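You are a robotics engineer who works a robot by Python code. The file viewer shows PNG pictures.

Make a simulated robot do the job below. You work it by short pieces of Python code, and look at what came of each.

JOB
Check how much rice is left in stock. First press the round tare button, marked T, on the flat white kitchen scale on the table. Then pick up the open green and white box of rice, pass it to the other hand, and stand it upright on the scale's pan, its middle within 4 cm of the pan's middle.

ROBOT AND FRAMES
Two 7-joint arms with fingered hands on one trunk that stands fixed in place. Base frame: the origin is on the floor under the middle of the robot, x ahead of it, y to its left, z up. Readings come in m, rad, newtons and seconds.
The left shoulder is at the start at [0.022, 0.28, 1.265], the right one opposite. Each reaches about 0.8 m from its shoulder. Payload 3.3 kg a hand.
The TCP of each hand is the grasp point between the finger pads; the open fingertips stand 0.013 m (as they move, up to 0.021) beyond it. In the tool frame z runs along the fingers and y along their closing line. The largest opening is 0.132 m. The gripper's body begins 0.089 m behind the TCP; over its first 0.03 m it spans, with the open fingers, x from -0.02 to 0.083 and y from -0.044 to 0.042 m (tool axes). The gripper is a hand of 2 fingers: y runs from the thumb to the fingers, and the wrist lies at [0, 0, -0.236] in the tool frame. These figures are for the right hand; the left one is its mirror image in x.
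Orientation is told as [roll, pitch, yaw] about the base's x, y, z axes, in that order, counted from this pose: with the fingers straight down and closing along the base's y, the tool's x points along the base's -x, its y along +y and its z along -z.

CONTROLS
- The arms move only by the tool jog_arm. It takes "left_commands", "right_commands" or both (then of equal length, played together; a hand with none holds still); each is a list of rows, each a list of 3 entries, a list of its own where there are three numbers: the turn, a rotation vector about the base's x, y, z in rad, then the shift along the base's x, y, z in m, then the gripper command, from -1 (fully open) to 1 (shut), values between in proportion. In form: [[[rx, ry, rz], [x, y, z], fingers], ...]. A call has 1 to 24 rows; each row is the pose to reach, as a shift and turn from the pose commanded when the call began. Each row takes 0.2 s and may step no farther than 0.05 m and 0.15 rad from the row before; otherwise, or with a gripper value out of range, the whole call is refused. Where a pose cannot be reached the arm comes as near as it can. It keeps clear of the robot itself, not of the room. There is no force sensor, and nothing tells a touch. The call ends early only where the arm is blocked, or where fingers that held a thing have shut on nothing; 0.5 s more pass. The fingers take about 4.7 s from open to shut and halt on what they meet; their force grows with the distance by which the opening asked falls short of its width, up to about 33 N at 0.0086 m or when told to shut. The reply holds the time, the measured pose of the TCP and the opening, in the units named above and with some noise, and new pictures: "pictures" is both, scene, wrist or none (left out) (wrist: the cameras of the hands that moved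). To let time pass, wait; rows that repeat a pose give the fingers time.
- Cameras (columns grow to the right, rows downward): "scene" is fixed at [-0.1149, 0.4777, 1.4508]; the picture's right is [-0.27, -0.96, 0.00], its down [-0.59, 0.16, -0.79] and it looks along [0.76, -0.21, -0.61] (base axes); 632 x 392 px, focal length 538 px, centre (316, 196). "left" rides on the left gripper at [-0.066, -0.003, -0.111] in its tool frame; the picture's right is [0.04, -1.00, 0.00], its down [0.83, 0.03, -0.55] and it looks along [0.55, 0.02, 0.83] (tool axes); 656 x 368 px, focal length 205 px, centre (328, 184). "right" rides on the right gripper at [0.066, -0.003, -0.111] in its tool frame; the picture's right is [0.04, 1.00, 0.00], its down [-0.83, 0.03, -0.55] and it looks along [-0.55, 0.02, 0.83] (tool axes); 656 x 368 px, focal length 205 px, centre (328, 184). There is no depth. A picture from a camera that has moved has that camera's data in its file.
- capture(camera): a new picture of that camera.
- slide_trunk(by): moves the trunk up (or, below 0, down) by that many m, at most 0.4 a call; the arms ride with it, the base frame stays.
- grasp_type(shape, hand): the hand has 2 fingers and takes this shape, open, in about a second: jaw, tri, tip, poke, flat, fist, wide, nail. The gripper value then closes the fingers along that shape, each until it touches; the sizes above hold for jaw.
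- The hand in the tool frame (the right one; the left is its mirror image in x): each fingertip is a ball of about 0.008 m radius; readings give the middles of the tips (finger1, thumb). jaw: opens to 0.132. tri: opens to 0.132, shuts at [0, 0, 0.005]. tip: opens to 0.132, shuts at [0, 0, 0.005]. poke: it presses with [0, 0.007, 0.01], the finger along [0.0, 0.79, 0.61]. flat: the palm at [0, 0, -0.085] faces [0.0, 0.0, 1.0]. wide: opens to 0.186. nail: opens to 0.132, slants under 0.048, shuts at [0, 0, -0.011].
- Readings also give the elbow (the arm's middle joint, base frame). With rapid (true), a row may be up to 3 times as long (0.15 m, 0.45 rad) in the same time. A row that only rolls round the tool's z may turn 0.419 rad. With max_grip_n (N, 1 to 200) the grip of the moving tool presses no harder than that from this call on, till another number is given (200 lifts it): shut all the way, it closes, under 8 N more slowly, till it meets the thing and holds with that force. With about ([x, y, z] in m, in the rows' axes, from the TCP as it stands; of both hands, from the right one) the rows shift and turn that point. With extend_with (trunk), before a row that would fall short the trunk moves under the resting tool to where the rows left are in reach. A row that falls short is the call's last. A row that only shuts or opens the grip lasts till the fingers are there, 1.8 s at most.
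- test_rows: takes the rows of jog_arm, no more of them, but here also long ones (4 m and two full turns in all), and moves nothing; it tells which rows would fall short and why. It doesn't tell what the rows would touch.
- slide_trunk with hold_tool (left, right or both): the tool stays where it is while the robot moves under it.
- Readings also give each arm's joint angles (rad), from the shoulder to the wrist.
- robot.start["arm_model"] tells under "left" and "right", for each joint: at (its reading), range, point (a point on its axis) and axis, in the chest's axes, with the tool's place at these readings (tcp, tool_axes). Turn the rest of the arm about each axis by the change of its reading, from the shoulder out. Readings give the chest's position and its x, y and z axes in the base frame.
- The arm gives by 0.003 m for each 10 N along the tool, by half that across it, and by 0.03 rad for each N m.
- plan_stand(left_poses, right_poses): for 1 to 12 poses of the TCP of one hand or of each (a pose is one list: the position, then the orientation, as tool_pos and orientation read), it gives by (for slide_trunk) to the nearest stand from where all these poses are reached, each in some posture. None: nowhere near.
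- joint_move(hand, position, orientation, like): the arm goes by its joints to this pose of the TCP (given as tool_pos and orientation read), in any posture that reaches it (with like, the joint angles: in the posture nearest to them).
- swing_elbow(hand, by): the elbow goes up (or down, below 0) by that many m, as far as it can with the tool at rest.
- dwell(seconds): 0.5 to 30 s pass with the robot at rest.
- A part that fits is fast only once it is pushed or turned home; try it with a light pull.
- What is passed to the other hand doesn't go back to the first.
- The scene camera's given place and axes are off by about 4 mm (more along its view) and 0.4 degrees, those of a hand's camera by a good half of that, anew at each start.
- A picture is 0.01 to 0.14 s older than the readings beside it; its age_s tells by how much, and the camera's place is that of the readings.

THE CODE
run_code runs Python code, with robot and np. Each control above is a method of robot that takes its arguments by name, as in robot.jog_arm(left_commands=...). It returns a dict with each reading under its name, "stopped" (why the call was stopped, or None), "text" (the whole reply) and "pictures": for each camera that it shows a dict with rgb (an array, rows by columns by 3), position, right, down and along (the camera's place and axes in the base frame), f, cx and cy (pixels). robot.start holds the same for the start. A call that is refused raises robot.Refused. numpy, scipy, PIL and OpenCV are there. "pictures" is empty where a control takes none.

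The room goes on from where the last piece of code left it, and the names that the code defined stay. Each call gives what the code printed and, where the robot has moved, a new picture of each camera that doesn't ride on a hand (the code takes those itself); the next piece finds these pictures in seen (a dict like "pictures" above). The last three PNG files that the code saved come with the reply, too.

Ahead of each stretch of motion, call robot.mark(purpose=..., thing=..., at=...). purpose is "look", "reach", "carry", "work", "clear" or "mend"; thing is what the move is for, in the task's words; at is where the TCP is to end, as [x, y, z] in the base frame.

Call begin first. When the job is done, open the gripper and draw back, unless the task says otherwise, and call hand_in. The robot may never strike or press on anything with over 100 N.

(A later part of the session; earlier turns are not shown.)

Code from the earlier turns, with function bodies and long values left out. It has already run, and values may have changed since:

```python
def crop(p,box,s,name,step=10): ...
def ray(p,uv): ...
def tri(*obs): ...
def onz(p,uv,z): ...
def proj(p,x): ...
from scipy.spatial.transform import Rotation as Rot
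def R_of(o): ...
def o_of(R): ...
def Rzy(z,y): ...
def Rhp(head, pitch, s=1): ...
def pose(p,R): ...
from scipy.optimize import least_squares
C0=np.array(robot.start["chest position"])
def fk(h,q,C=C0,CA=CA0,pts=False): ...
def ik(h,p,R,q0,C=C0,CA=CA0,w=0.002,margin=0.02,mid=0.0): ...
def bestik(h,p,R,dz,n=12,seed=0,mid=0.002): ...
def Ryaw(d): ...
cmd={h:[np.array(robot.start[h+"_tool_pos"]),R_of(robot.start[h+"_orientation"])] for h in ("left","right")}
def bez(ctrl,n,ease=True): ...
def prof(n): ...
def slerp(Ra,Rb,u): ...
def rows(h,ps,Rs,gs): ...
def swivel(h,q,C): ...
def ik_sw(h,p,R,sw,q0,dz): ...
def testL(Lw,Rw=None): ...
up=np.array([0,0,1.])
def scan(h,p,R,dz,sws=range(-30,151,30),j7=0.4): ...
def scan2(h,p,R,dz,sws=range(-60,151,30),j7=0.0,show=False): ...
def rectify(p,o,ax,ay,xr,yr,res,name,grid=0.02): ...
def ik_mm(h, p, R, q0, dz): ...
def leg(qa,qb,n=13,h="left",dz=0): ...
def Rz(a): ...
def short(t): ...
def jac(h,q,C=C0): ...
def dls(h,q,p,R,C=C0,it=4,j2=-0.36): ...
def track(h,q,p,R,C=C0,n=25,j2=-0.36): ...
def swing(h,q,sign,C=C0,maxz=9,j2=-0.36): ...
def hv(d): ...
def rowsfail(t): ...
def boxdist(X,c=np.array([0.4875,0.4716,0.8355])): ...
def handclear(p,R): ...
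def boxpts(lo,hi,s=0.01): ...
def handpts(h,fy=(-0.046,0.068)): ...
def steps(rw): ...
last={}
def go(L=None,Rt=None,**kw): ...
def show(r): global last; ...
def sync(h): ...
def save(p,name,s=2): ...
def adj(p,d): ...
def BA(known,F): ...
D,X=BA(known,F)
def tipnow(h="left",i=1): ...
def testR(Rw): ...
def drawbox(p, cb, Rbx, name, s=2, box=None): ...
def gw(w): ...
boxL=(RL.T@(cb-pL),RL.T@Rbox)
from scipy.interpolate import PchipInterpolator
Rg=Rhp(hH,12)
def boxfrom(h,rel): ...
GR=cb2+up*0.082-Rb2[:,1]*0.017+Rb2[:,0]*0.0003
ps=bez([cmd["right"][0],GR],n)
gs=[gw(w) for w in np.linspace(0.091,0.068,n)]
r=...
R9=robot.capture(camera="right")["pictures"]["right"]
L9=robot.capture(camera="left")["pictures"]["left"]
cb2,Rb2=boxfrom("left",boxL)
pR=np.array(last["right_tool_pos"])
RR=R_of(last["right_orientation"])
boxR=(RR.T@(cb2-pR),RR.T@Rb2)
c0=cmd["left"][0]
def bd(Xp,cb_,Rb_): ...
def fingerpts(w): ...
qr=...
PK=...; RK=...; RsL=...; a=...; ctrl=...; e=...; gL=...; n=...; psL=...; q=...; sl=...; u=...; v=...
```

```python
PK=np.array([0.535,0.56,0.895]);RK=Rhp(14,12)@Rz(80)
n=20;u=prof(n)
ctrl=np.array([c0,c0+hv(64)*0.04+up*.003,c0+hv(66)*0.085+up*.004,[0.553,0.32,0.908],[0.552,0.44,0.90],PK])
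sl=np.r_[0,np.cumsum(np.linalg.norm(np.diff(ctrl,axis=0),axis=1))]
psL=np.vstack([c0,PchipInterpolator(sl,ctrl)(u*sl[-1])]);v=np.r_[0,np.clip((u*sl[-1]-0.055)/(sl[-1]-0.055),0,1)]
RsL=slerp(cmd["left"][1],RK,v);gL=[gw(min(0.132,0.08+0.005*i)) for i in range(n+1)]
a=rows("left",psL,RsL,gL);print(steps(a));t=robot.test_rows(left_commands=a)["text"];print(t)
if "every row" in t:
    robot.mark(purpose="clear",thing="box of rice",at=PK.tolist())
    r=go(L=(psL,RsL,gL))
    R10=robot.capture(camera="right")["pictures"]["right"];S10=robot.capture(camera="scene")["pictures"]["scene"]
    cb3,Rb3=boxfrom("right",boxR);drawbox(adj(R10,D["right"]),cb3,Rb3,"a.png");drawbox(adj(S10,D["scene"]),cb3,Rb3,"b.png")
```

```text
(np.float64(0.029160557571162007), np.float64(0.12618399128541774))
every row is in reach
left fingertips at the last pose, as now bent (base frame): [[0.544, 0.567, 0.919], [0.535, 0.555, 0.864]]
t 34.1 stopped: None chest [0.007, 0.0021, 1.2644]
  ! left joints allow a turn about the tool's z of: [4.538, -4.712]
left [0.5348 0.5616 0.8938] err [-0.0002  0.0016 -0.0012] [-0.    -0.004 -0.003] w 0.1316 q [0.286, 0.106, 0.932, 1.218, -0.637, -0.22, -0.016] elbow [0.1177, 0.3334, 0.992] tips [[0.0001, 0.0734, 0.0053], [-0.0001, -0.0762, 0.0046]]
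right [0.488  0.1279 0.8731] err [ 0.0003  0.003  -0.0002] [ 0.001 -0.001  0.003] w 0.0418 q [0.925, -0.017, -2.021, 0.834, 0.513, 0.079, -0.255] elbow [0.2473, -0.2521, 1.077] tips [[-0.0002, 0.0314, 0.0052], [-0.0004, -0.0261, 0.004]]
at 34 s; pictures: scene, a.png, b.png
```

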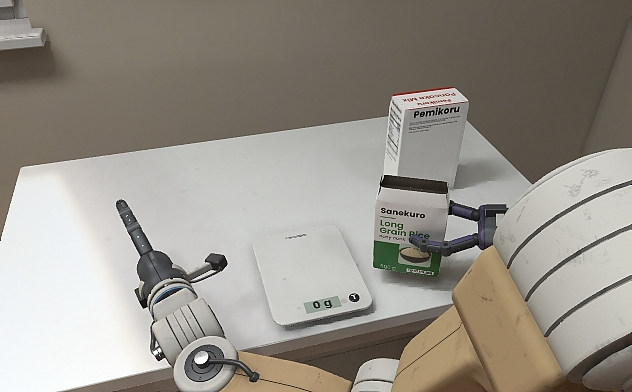

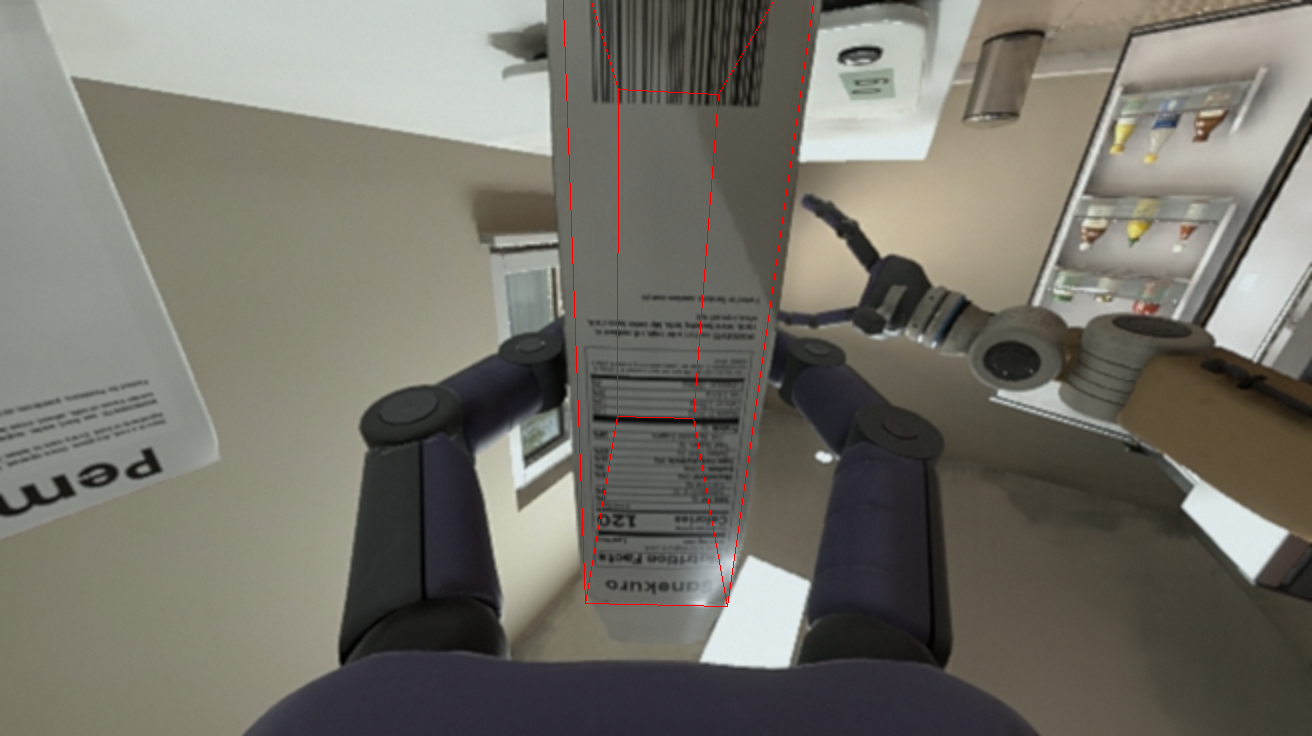

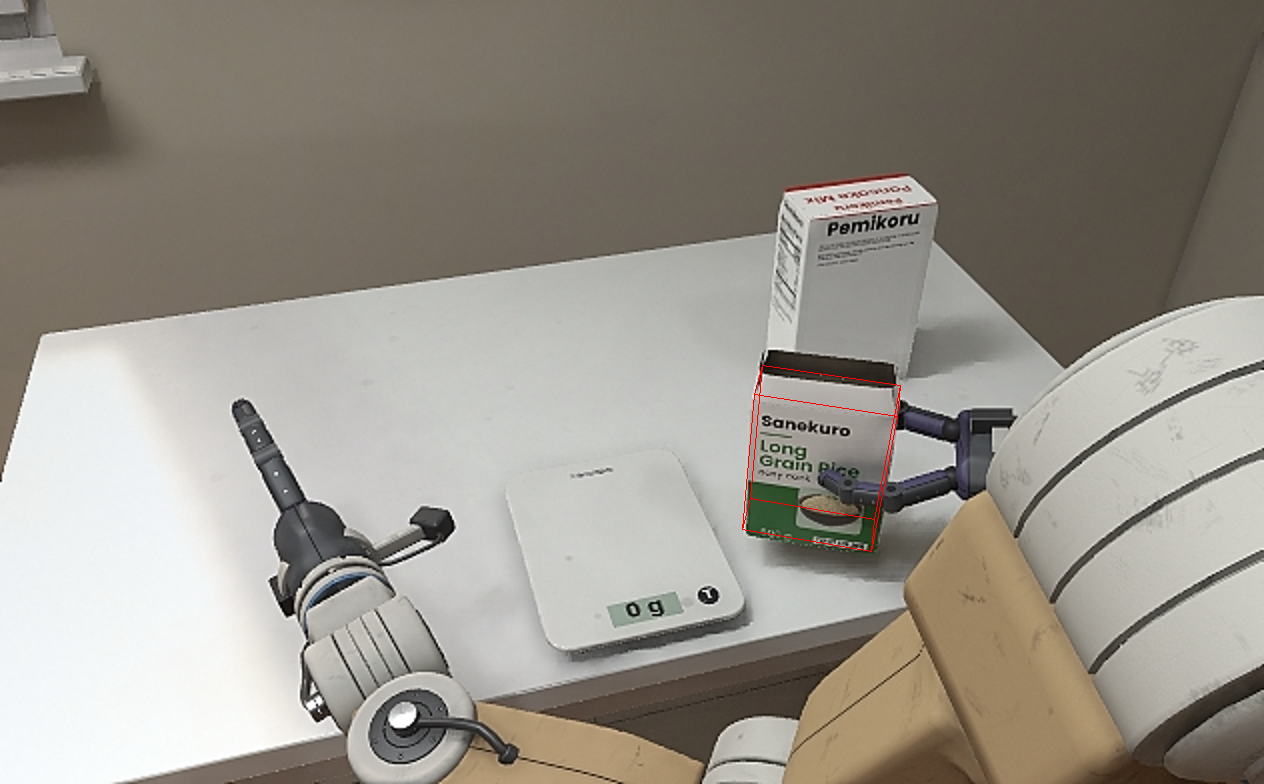

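```python
tgt=np.array([0.544,0.279,0.853])
robot.mark(purpose="carry",thing="box of rice",at=tgt.tolist())
r=robot.slide_trunk(by=-0.39,hold_tool="both");show(r);print(r["chest axes"],r["trunk travel left (down, up)"])
sync("left");cmd["right"][0]=np.array(last["right_tool_pos"])
for t_ in ([0.548,0.283,0.853],[0.544,0.279,0.853],[0.540,0.275,0.853],[0.536,0.27,0.853]):
    t_=np.array(t_);print(t_,testR([(t_+up*.02,Rg),(t_,Rg)]))
R11=robot.capture(camera="right")["pictures"]["right"];cb3,Rb3=boxfrom("right",boxR);drawbox(adj(R11,D["right"]),cb3,Rb3,"a.png")
```

```text
t 40.6 stopped: None chest [0.0542, 0.0017, 0.8735]
left [0.5357 0.562  0.8947] err [ 0.0007  0.002  -0.0003] [ 0.001 -0.004 -0.003] w 0.1316 q [0.895, 1.044, 0.466, 1.977, -1.473, -0.719, 1.887] elbow [0.1725, 0.5372, 0.7771] tips [[0.0001, 0.0734, 0.0053], [-0.0001, -0.0762, 0.0046]]
right [0.4882 0.1273 0.8743] err [0.0005 0.0024 0.001 ] [-0.001 -0.    -0.   ] w 0.0418 q [2.082, 0.304, -1.58, 1.915, -0.37, -0.466, 0.424] elbow [0.3465, -0.34, 0.946] tips [[-0.0002, 0.0314, 0.0052], [-0.0004, -0.0261, 0.004]]
[[0.9714, -0.0005, -0.2376], [0.0, 1.0, -0.002], [0.2376, 0.0019, 0.9714]] [-0.156, 0.605]
[0.548 0.283 0.853] every row is in reach
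[0.544 0.279 0.853] every row is in reach
[0.54  0.275 0.853] every row is in reach
[0.536 0.27  0.853] every row is in reach
at 41 s; pictures: scene, a.png
```

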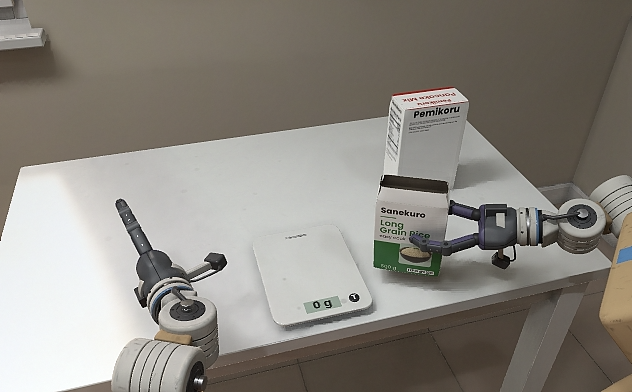

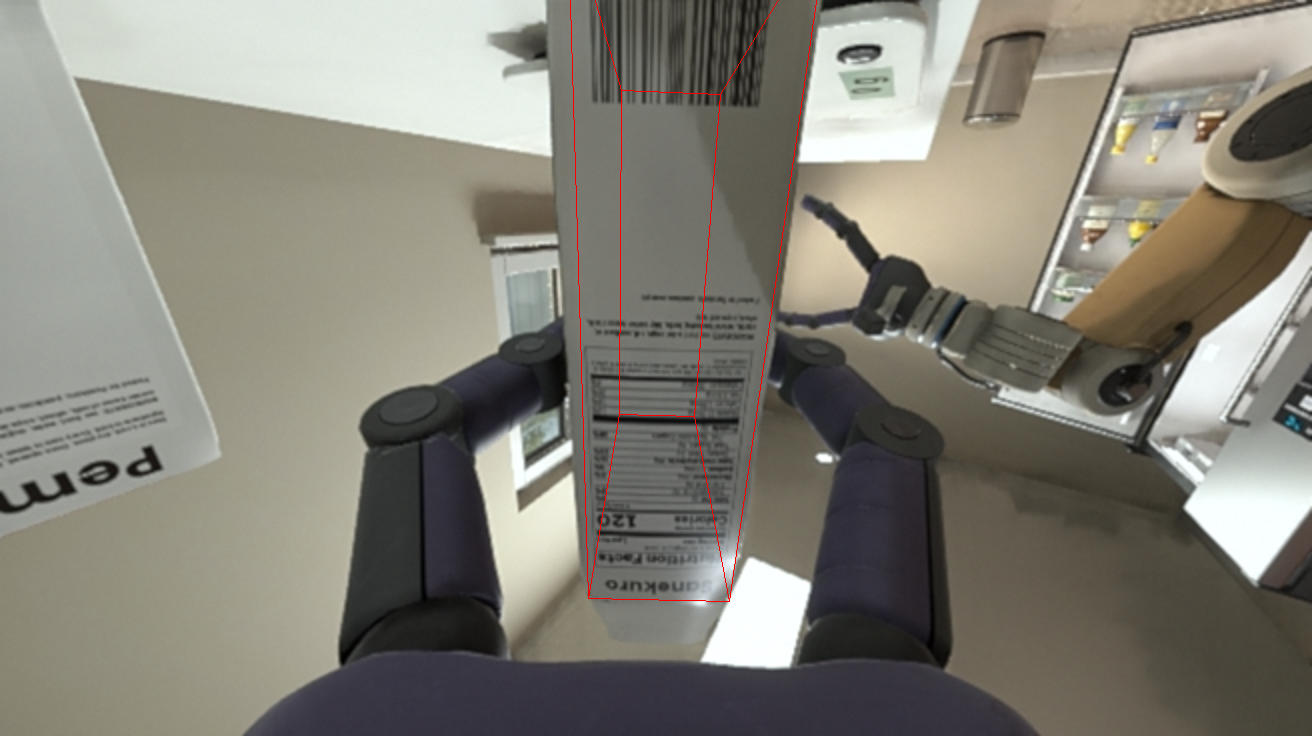

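```python
S11=adj(seen["scene"],D["scene"]);drawbox(S11,cb3,Rb3,"a.png",8,(360,165,470,290));crop(S11,(360,165,470,290),8,"b.png")
print(cb3,Rb3,cb3-np.array(last["right_tool_pos"]))
for t_ in ([0.5455,0.287,0.853],[0.55,0.295,0.853]):
    t_=np.array(t_);print(t_,testR([(t_+up*.02,Rg),(t_,Rg)]))
```

```text
[0.4959 0.1405 0.7918] [[ 0.8668  0.4986 -0.0013]
 [-0.4986  0.8668  0.003 ]
 [ 0.0026 -0.002   1.    ]] [ 0.0077  0.0132 -0.0825]
[0.5455 0.287  0.853 ] right hand would fall short: row 1 (row 1: the arm would meet the robot's body; short by 0.005 m and 0.0 rad; another posture of the arm reaches the last pose; with extend_with the robot looks for a place from which the rows are in reach)
[0.55  0.295 0.853] right hand would fall short: row 1, 2 (row 1: the arm would meet the robot's body; short by 0.014 m and 0.0 rad; no clear posture reaches the last pose from here; it does with the tool turned by [0.227, -0.122, 0.0] rad about the base axes; with extend_with the robot looks for a place from which the rows are in reach)
at 41 s; pictures: scene, a.png, b.png
```

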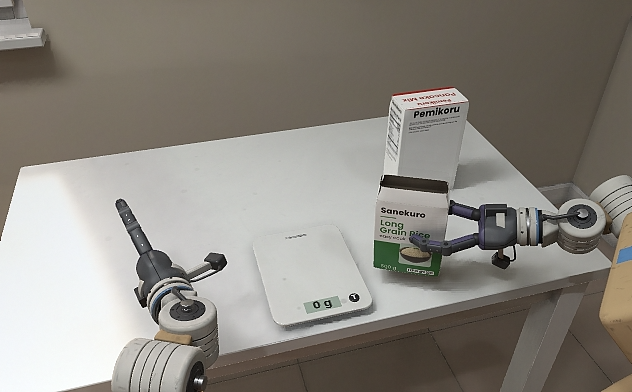

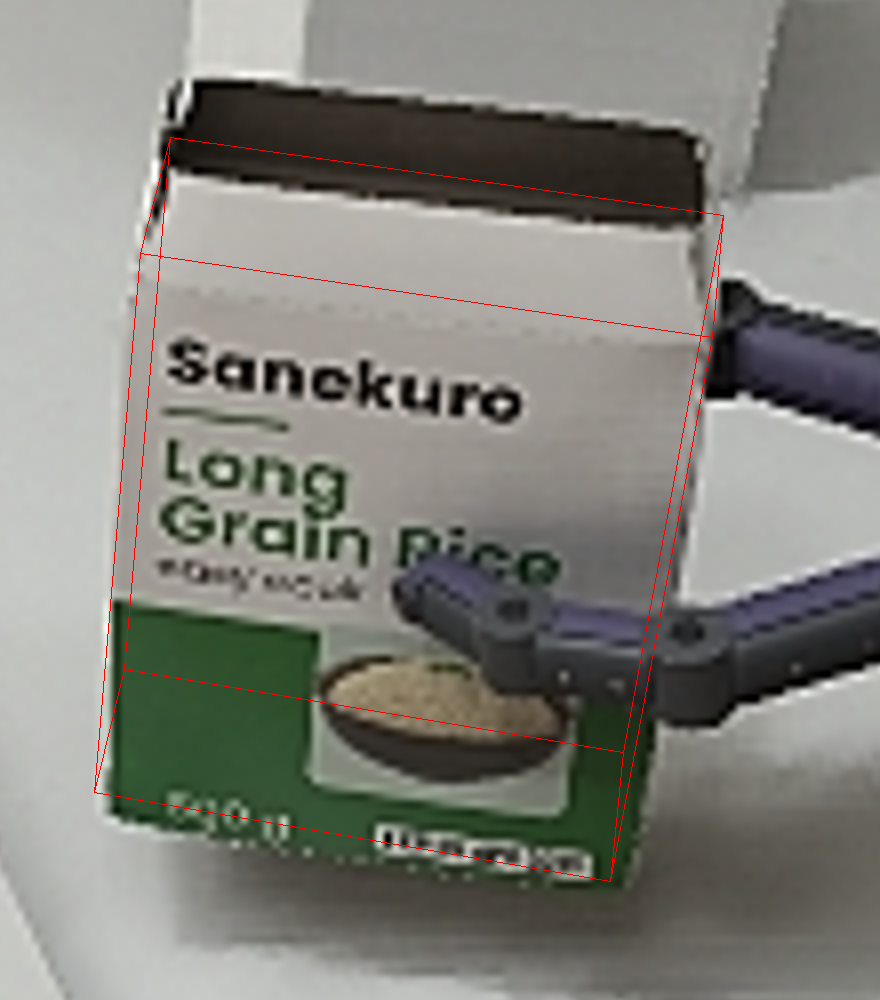

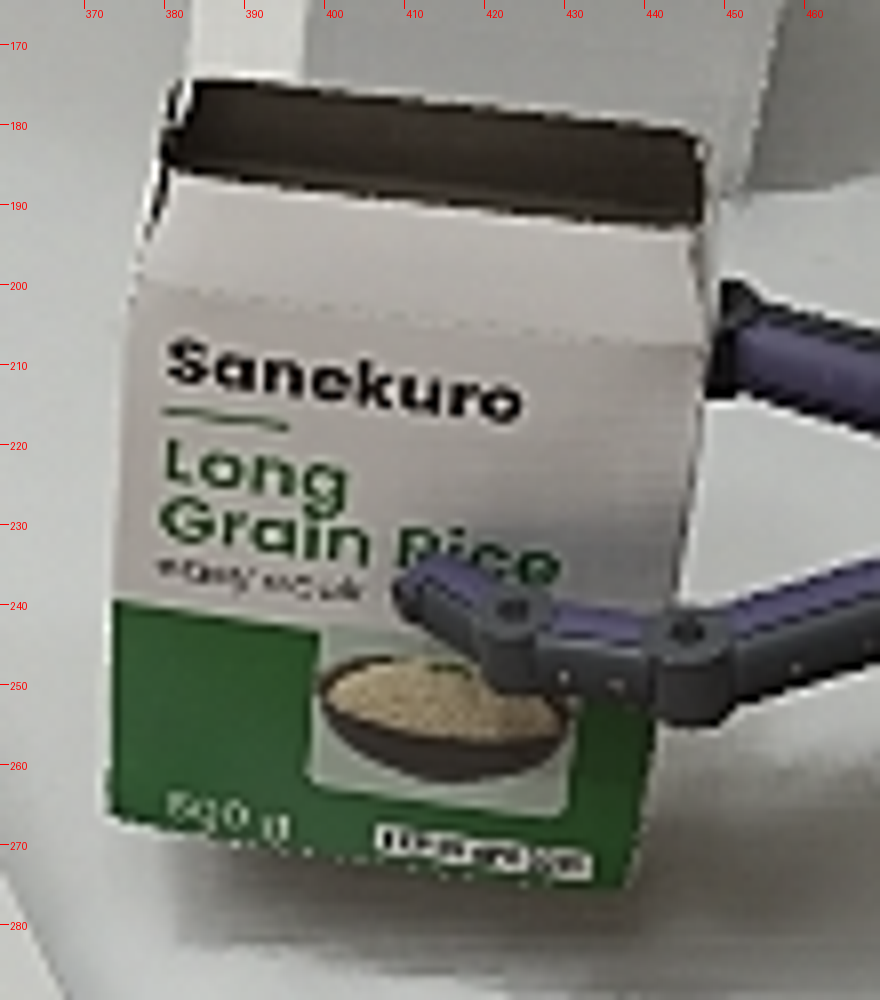

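```python
obs=[((-.021,.055,0),(372.7,266.5)),((-.021,-.055,0),(437.5,275.5)),((-.021,.055,.1465),(376,199.3)),((-.021,-.055,.1465),(448,208)),((-.021,.055,.061),(373.3,239.3))]
def mod(x): return cb3+Rb3@[-0.001,x[0],x[1]],Rb3@Rot.from_rotvec([x[2],0,0]).as_matrix()
s=least_squares(lambda x:np.concatenate([proj(S11,mod(x)[0]+mod(x)[1]@np.array(a))-b for a,b in obs]),[0,0,0],x_scale=0.01)
print(s.x,np.degrees(s.x[2]),s.fun.round(1))
cb4,Rb4=mod(s.x);pR=np.array(last["right_tool_pos"]);RR=R_of(last["right_orientation"]);boxR=(RR.T@(cb4-pR),RR.T@Rb4)
Rp=Rot.from_rotvec(np.cross(Rb4[:,2],up)).as_matrix()@cmd["right"][1]
goal=np.array([0.553,0.293,0.7695]);tgt=goal-Rp@boxR[0];print(tgt,Rp[:,2])
n=12;c=cmd["right"][0]
ps=bez([c,c+[0.01,0.03,0.012],tgt+[-0.004,-0.010,0.045],tgt+up*0.005],n);Rs=slerp(cmd["right"][1],Rp,np.minimum(1,prof(n)*2))
print(ps);print(testR(list(zip(ps,Rs))+[(tgt-up*.003,Rp)]))
print((tgt+handpts("right")@Rp.T)[:,2].min())
```

```text
[-0.0028 -0.0022 -0.0272] -1.5573632477032315 [-0.  -0.3 -0.2  0.6 -0.1 -0.5 -0.4 -0.2  0.6  0.4]
[0.5466 0.2794 0.8538] [ 0.4915  0.8522 -0.1793]
[[0.4892 0.1302 0.8754]
 [0.4923 0.1389 0.878 ]
 [0.4977 0.1537 0.8811]
 [0.5045 0.1716 0.8838]
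 [0.5114 0.1895 0.8855]
 [0.5183 0.2075 0.8861]
 [0.5253 0.2254 0.8854]
 [0.5323 0.2432 0.8831]
 [0.5391 0.2605 0.8779]
 [0.5441 0.2732 0.8696]
 [0.5462 0.2784 0.8618]
 [0.5466 0.2794 0.8588]]
every row is in reach
0.7840949145623356
at 41 s; pictures: scene
```

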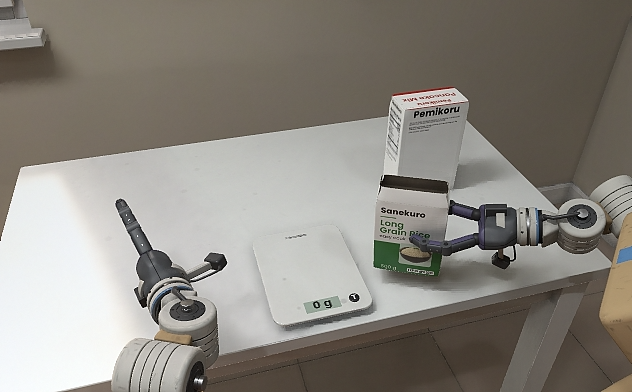

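```python
ps2=np.vstack([ps,tgt+up*0.002,tgt-up*0.001]);Rs2=Rs+[Rp,Rp]
robot.mark(purpose="carry",thing="box of rice",at=tgt.tolist())
r=go(Rt=(ps2,Rs2,1),pictures="both")
S12=adj(r["pictures"]["scene"],D["scene"]);cb5,Rb5=boxfrom("right",boxR);print(cb5,Rb5)
drawbox(S12,cb5,Rb5,"a.png",5,(235,150,435,340));drawbox(adj(r["pictures"]["right"],D["right"]),cb5,Rb5,"b.png")
```

```text
t 44.4 stopped: None chest [0.0538, 0.0026, 0.8741]
  ! right joints allow a turn about the tool's z of: [1.745, -0.349]
left [0.5358 0.5612 0.8954] err [ 0.0001 -0.0008  0.0007] [0. 0. 0.] w 0.1316 q [0.892, 1.04, 0.466, 1.979, -1.473, -0.721, 1.887] elbow [0.1727, 0.5396, 0.7775] tips [[0.0001, 0.0734, 0.0053], [-0.0001, -0.0762, 0.0046]]
right [0.545  0.2787 0.8534] err [-0.0016 -0.0007  0.0006] [-0.003  0.     0.006] w 0.0418 q [1.974, -0.253, -1.637, 1.11, -0.216, -0.264, 0.253] elbow [0.3402, -0.1815, 0.9146] tips [[-0.0002, 0.0314, 0.0052], [-0.0004, -0.0261, 0.004]]
[0.5513 0.2921 0.7691] [[ 0.8697  0.4936  0.0006]
 [-0.4936  0.8697  0.0022]
 [ 0.0006 -0.0022  1.    ]]
at 44 s; pictures: scene, a.png, b.png
```

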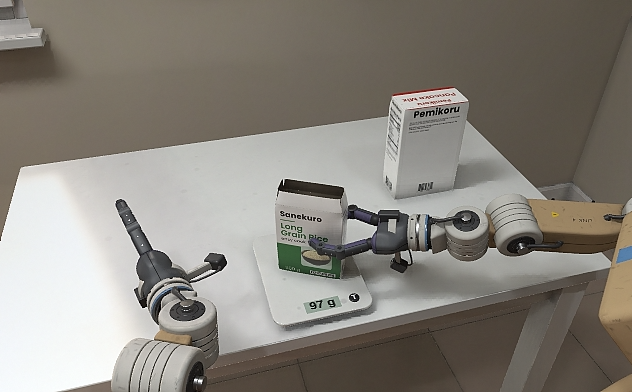

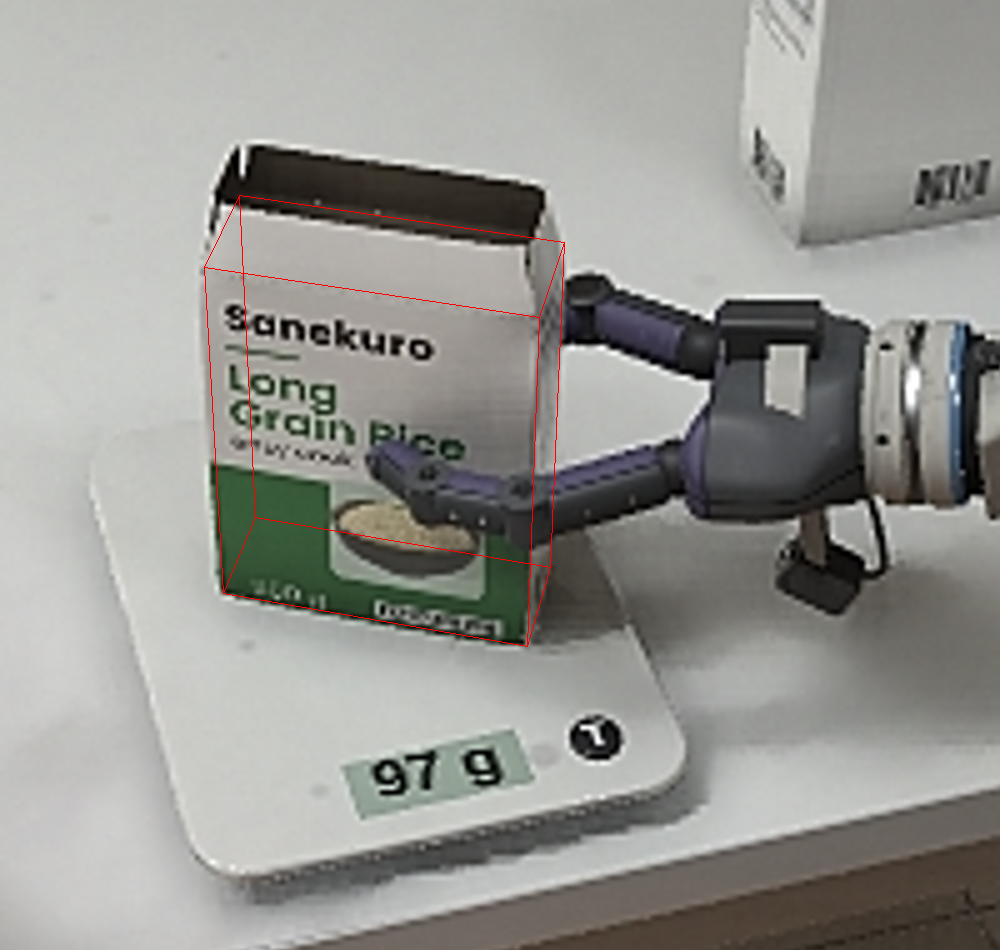

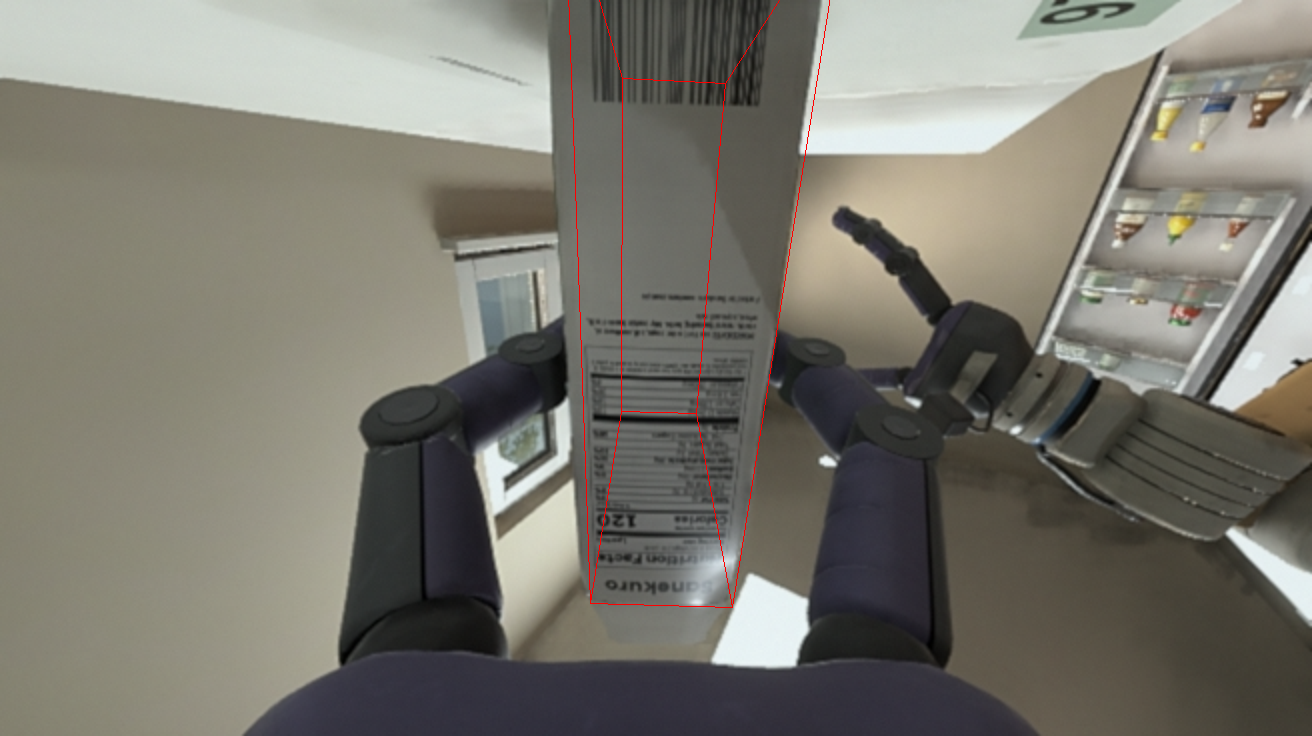

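```python
c=cmd["right"][0];end=c-hv(60)*0.19+up*0.045;n=10
ps=np.vstack([c,bez([c,c-hv(60)*0.09+up*0.012,end],n)]);gs=[gw(min(0.132,0.08+0.0055*i)) for i in range(n+1)]
print(testR([(p,Rp) for p in ps]))
robot.mark(purpose="clear",thing="box of rice",at=end.tolist())
r=go(Rt=(ps,Rp,gs),pictures="both")
S13=adj(r["pictures"]["scene"],D["scene"])
drawbox(S13,cb5,Rb5,"a.png",5,(235,150,435,340));drawbox(adj(r["pictures"]["right"],D["right"]),cb5,Rb5,"b.png")
print(np.linalg.norm(cb5[:2]-[0.546,0.300]))
```

```text
every row is in reach
t 47.8 stopped: None chest [0.052, 0.0013, 0.8751]
  ! right joints allow a turn about the tool's z of: [2.618, -3.84]
left [0.5358 0.561  0.8956] err [ 0.0001 -0.001   0.0009] [-0.001 -0.     0.   ] w 0.1316 q [0.888, 1.038, 0.469, 1.977, -1.47, -0.721, 1.88] elbow [0.1727, 0.5396, 0.7775] tips [[0.0001, 0.0734, 0.0053], [-0.0001, -0.0762, 0.0046]]
right [0.4503 0.1123 0.8983] err [-0.0013 -0.0025  0.0005] [-0.001 -0.001  0.004] w 0.1322 q [2.143, 0.356, -1.532, 2.077, -0.442, -0.548, 0.545] elbow [0.3344, -0.3571, 0.9703] tips [[0.0007, 0.0736, 0.0067], [0.0, -0.0752, 0.0046]]
0.009510530615553438
at 48 s; pictures: scene, a.png, b.png
```

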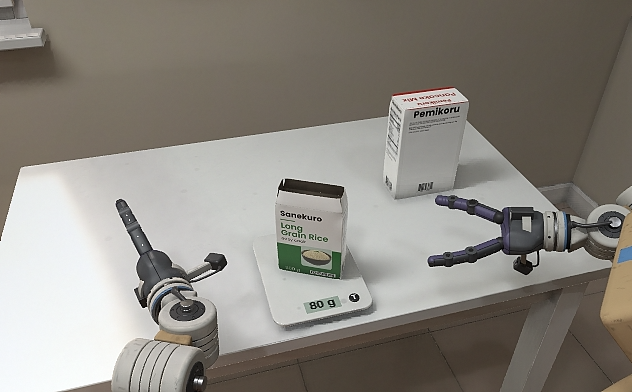

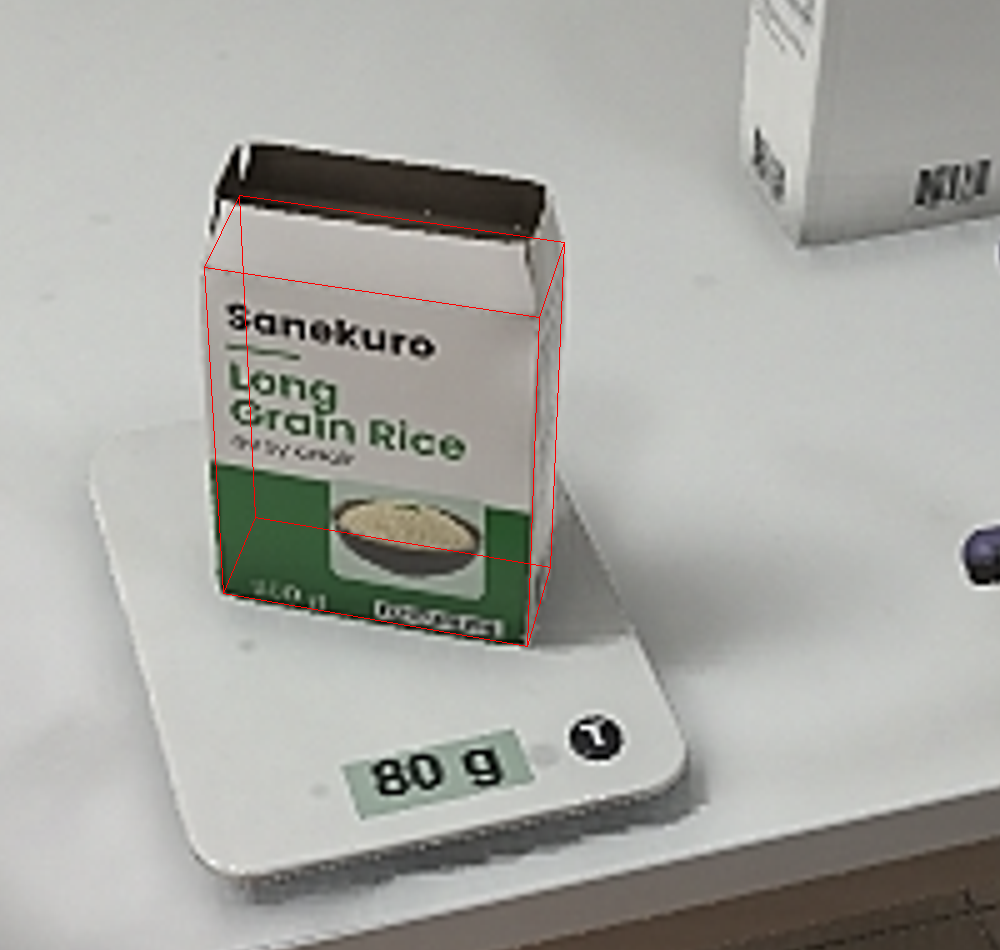

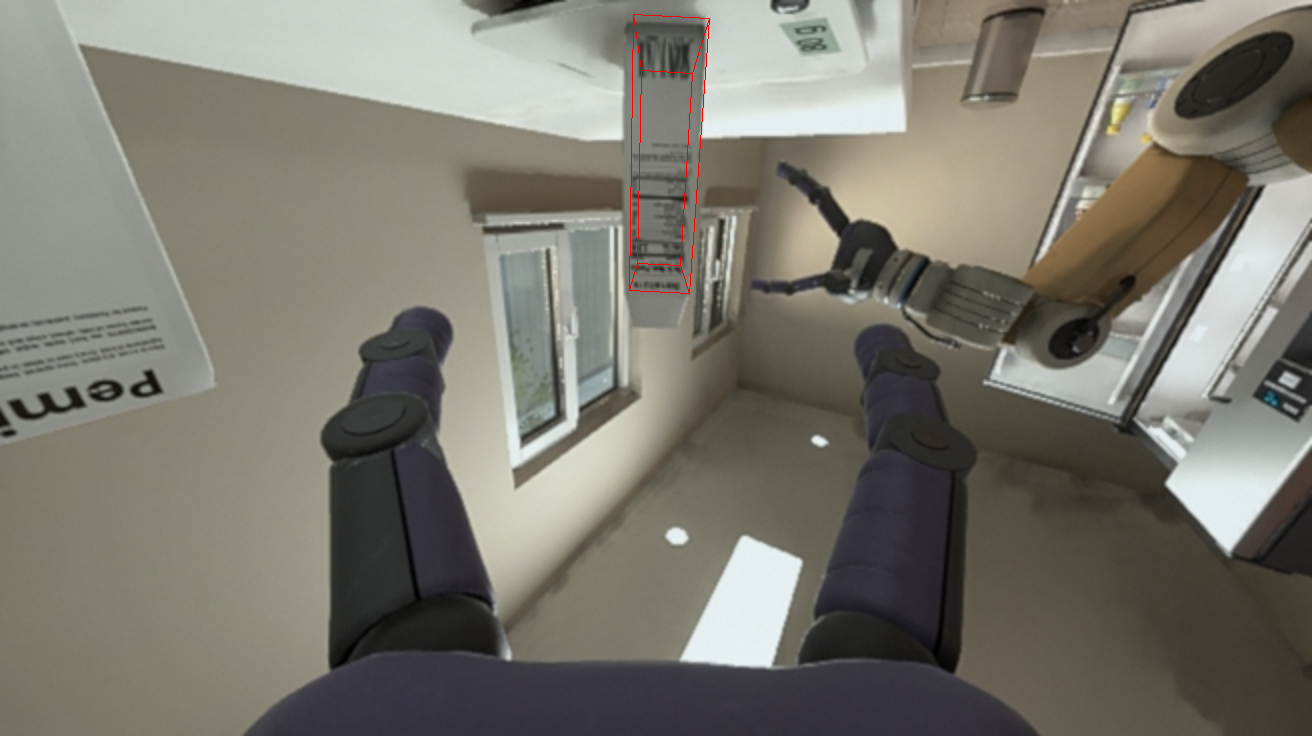

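Request:
hand_in()

```text
Handed in.
```

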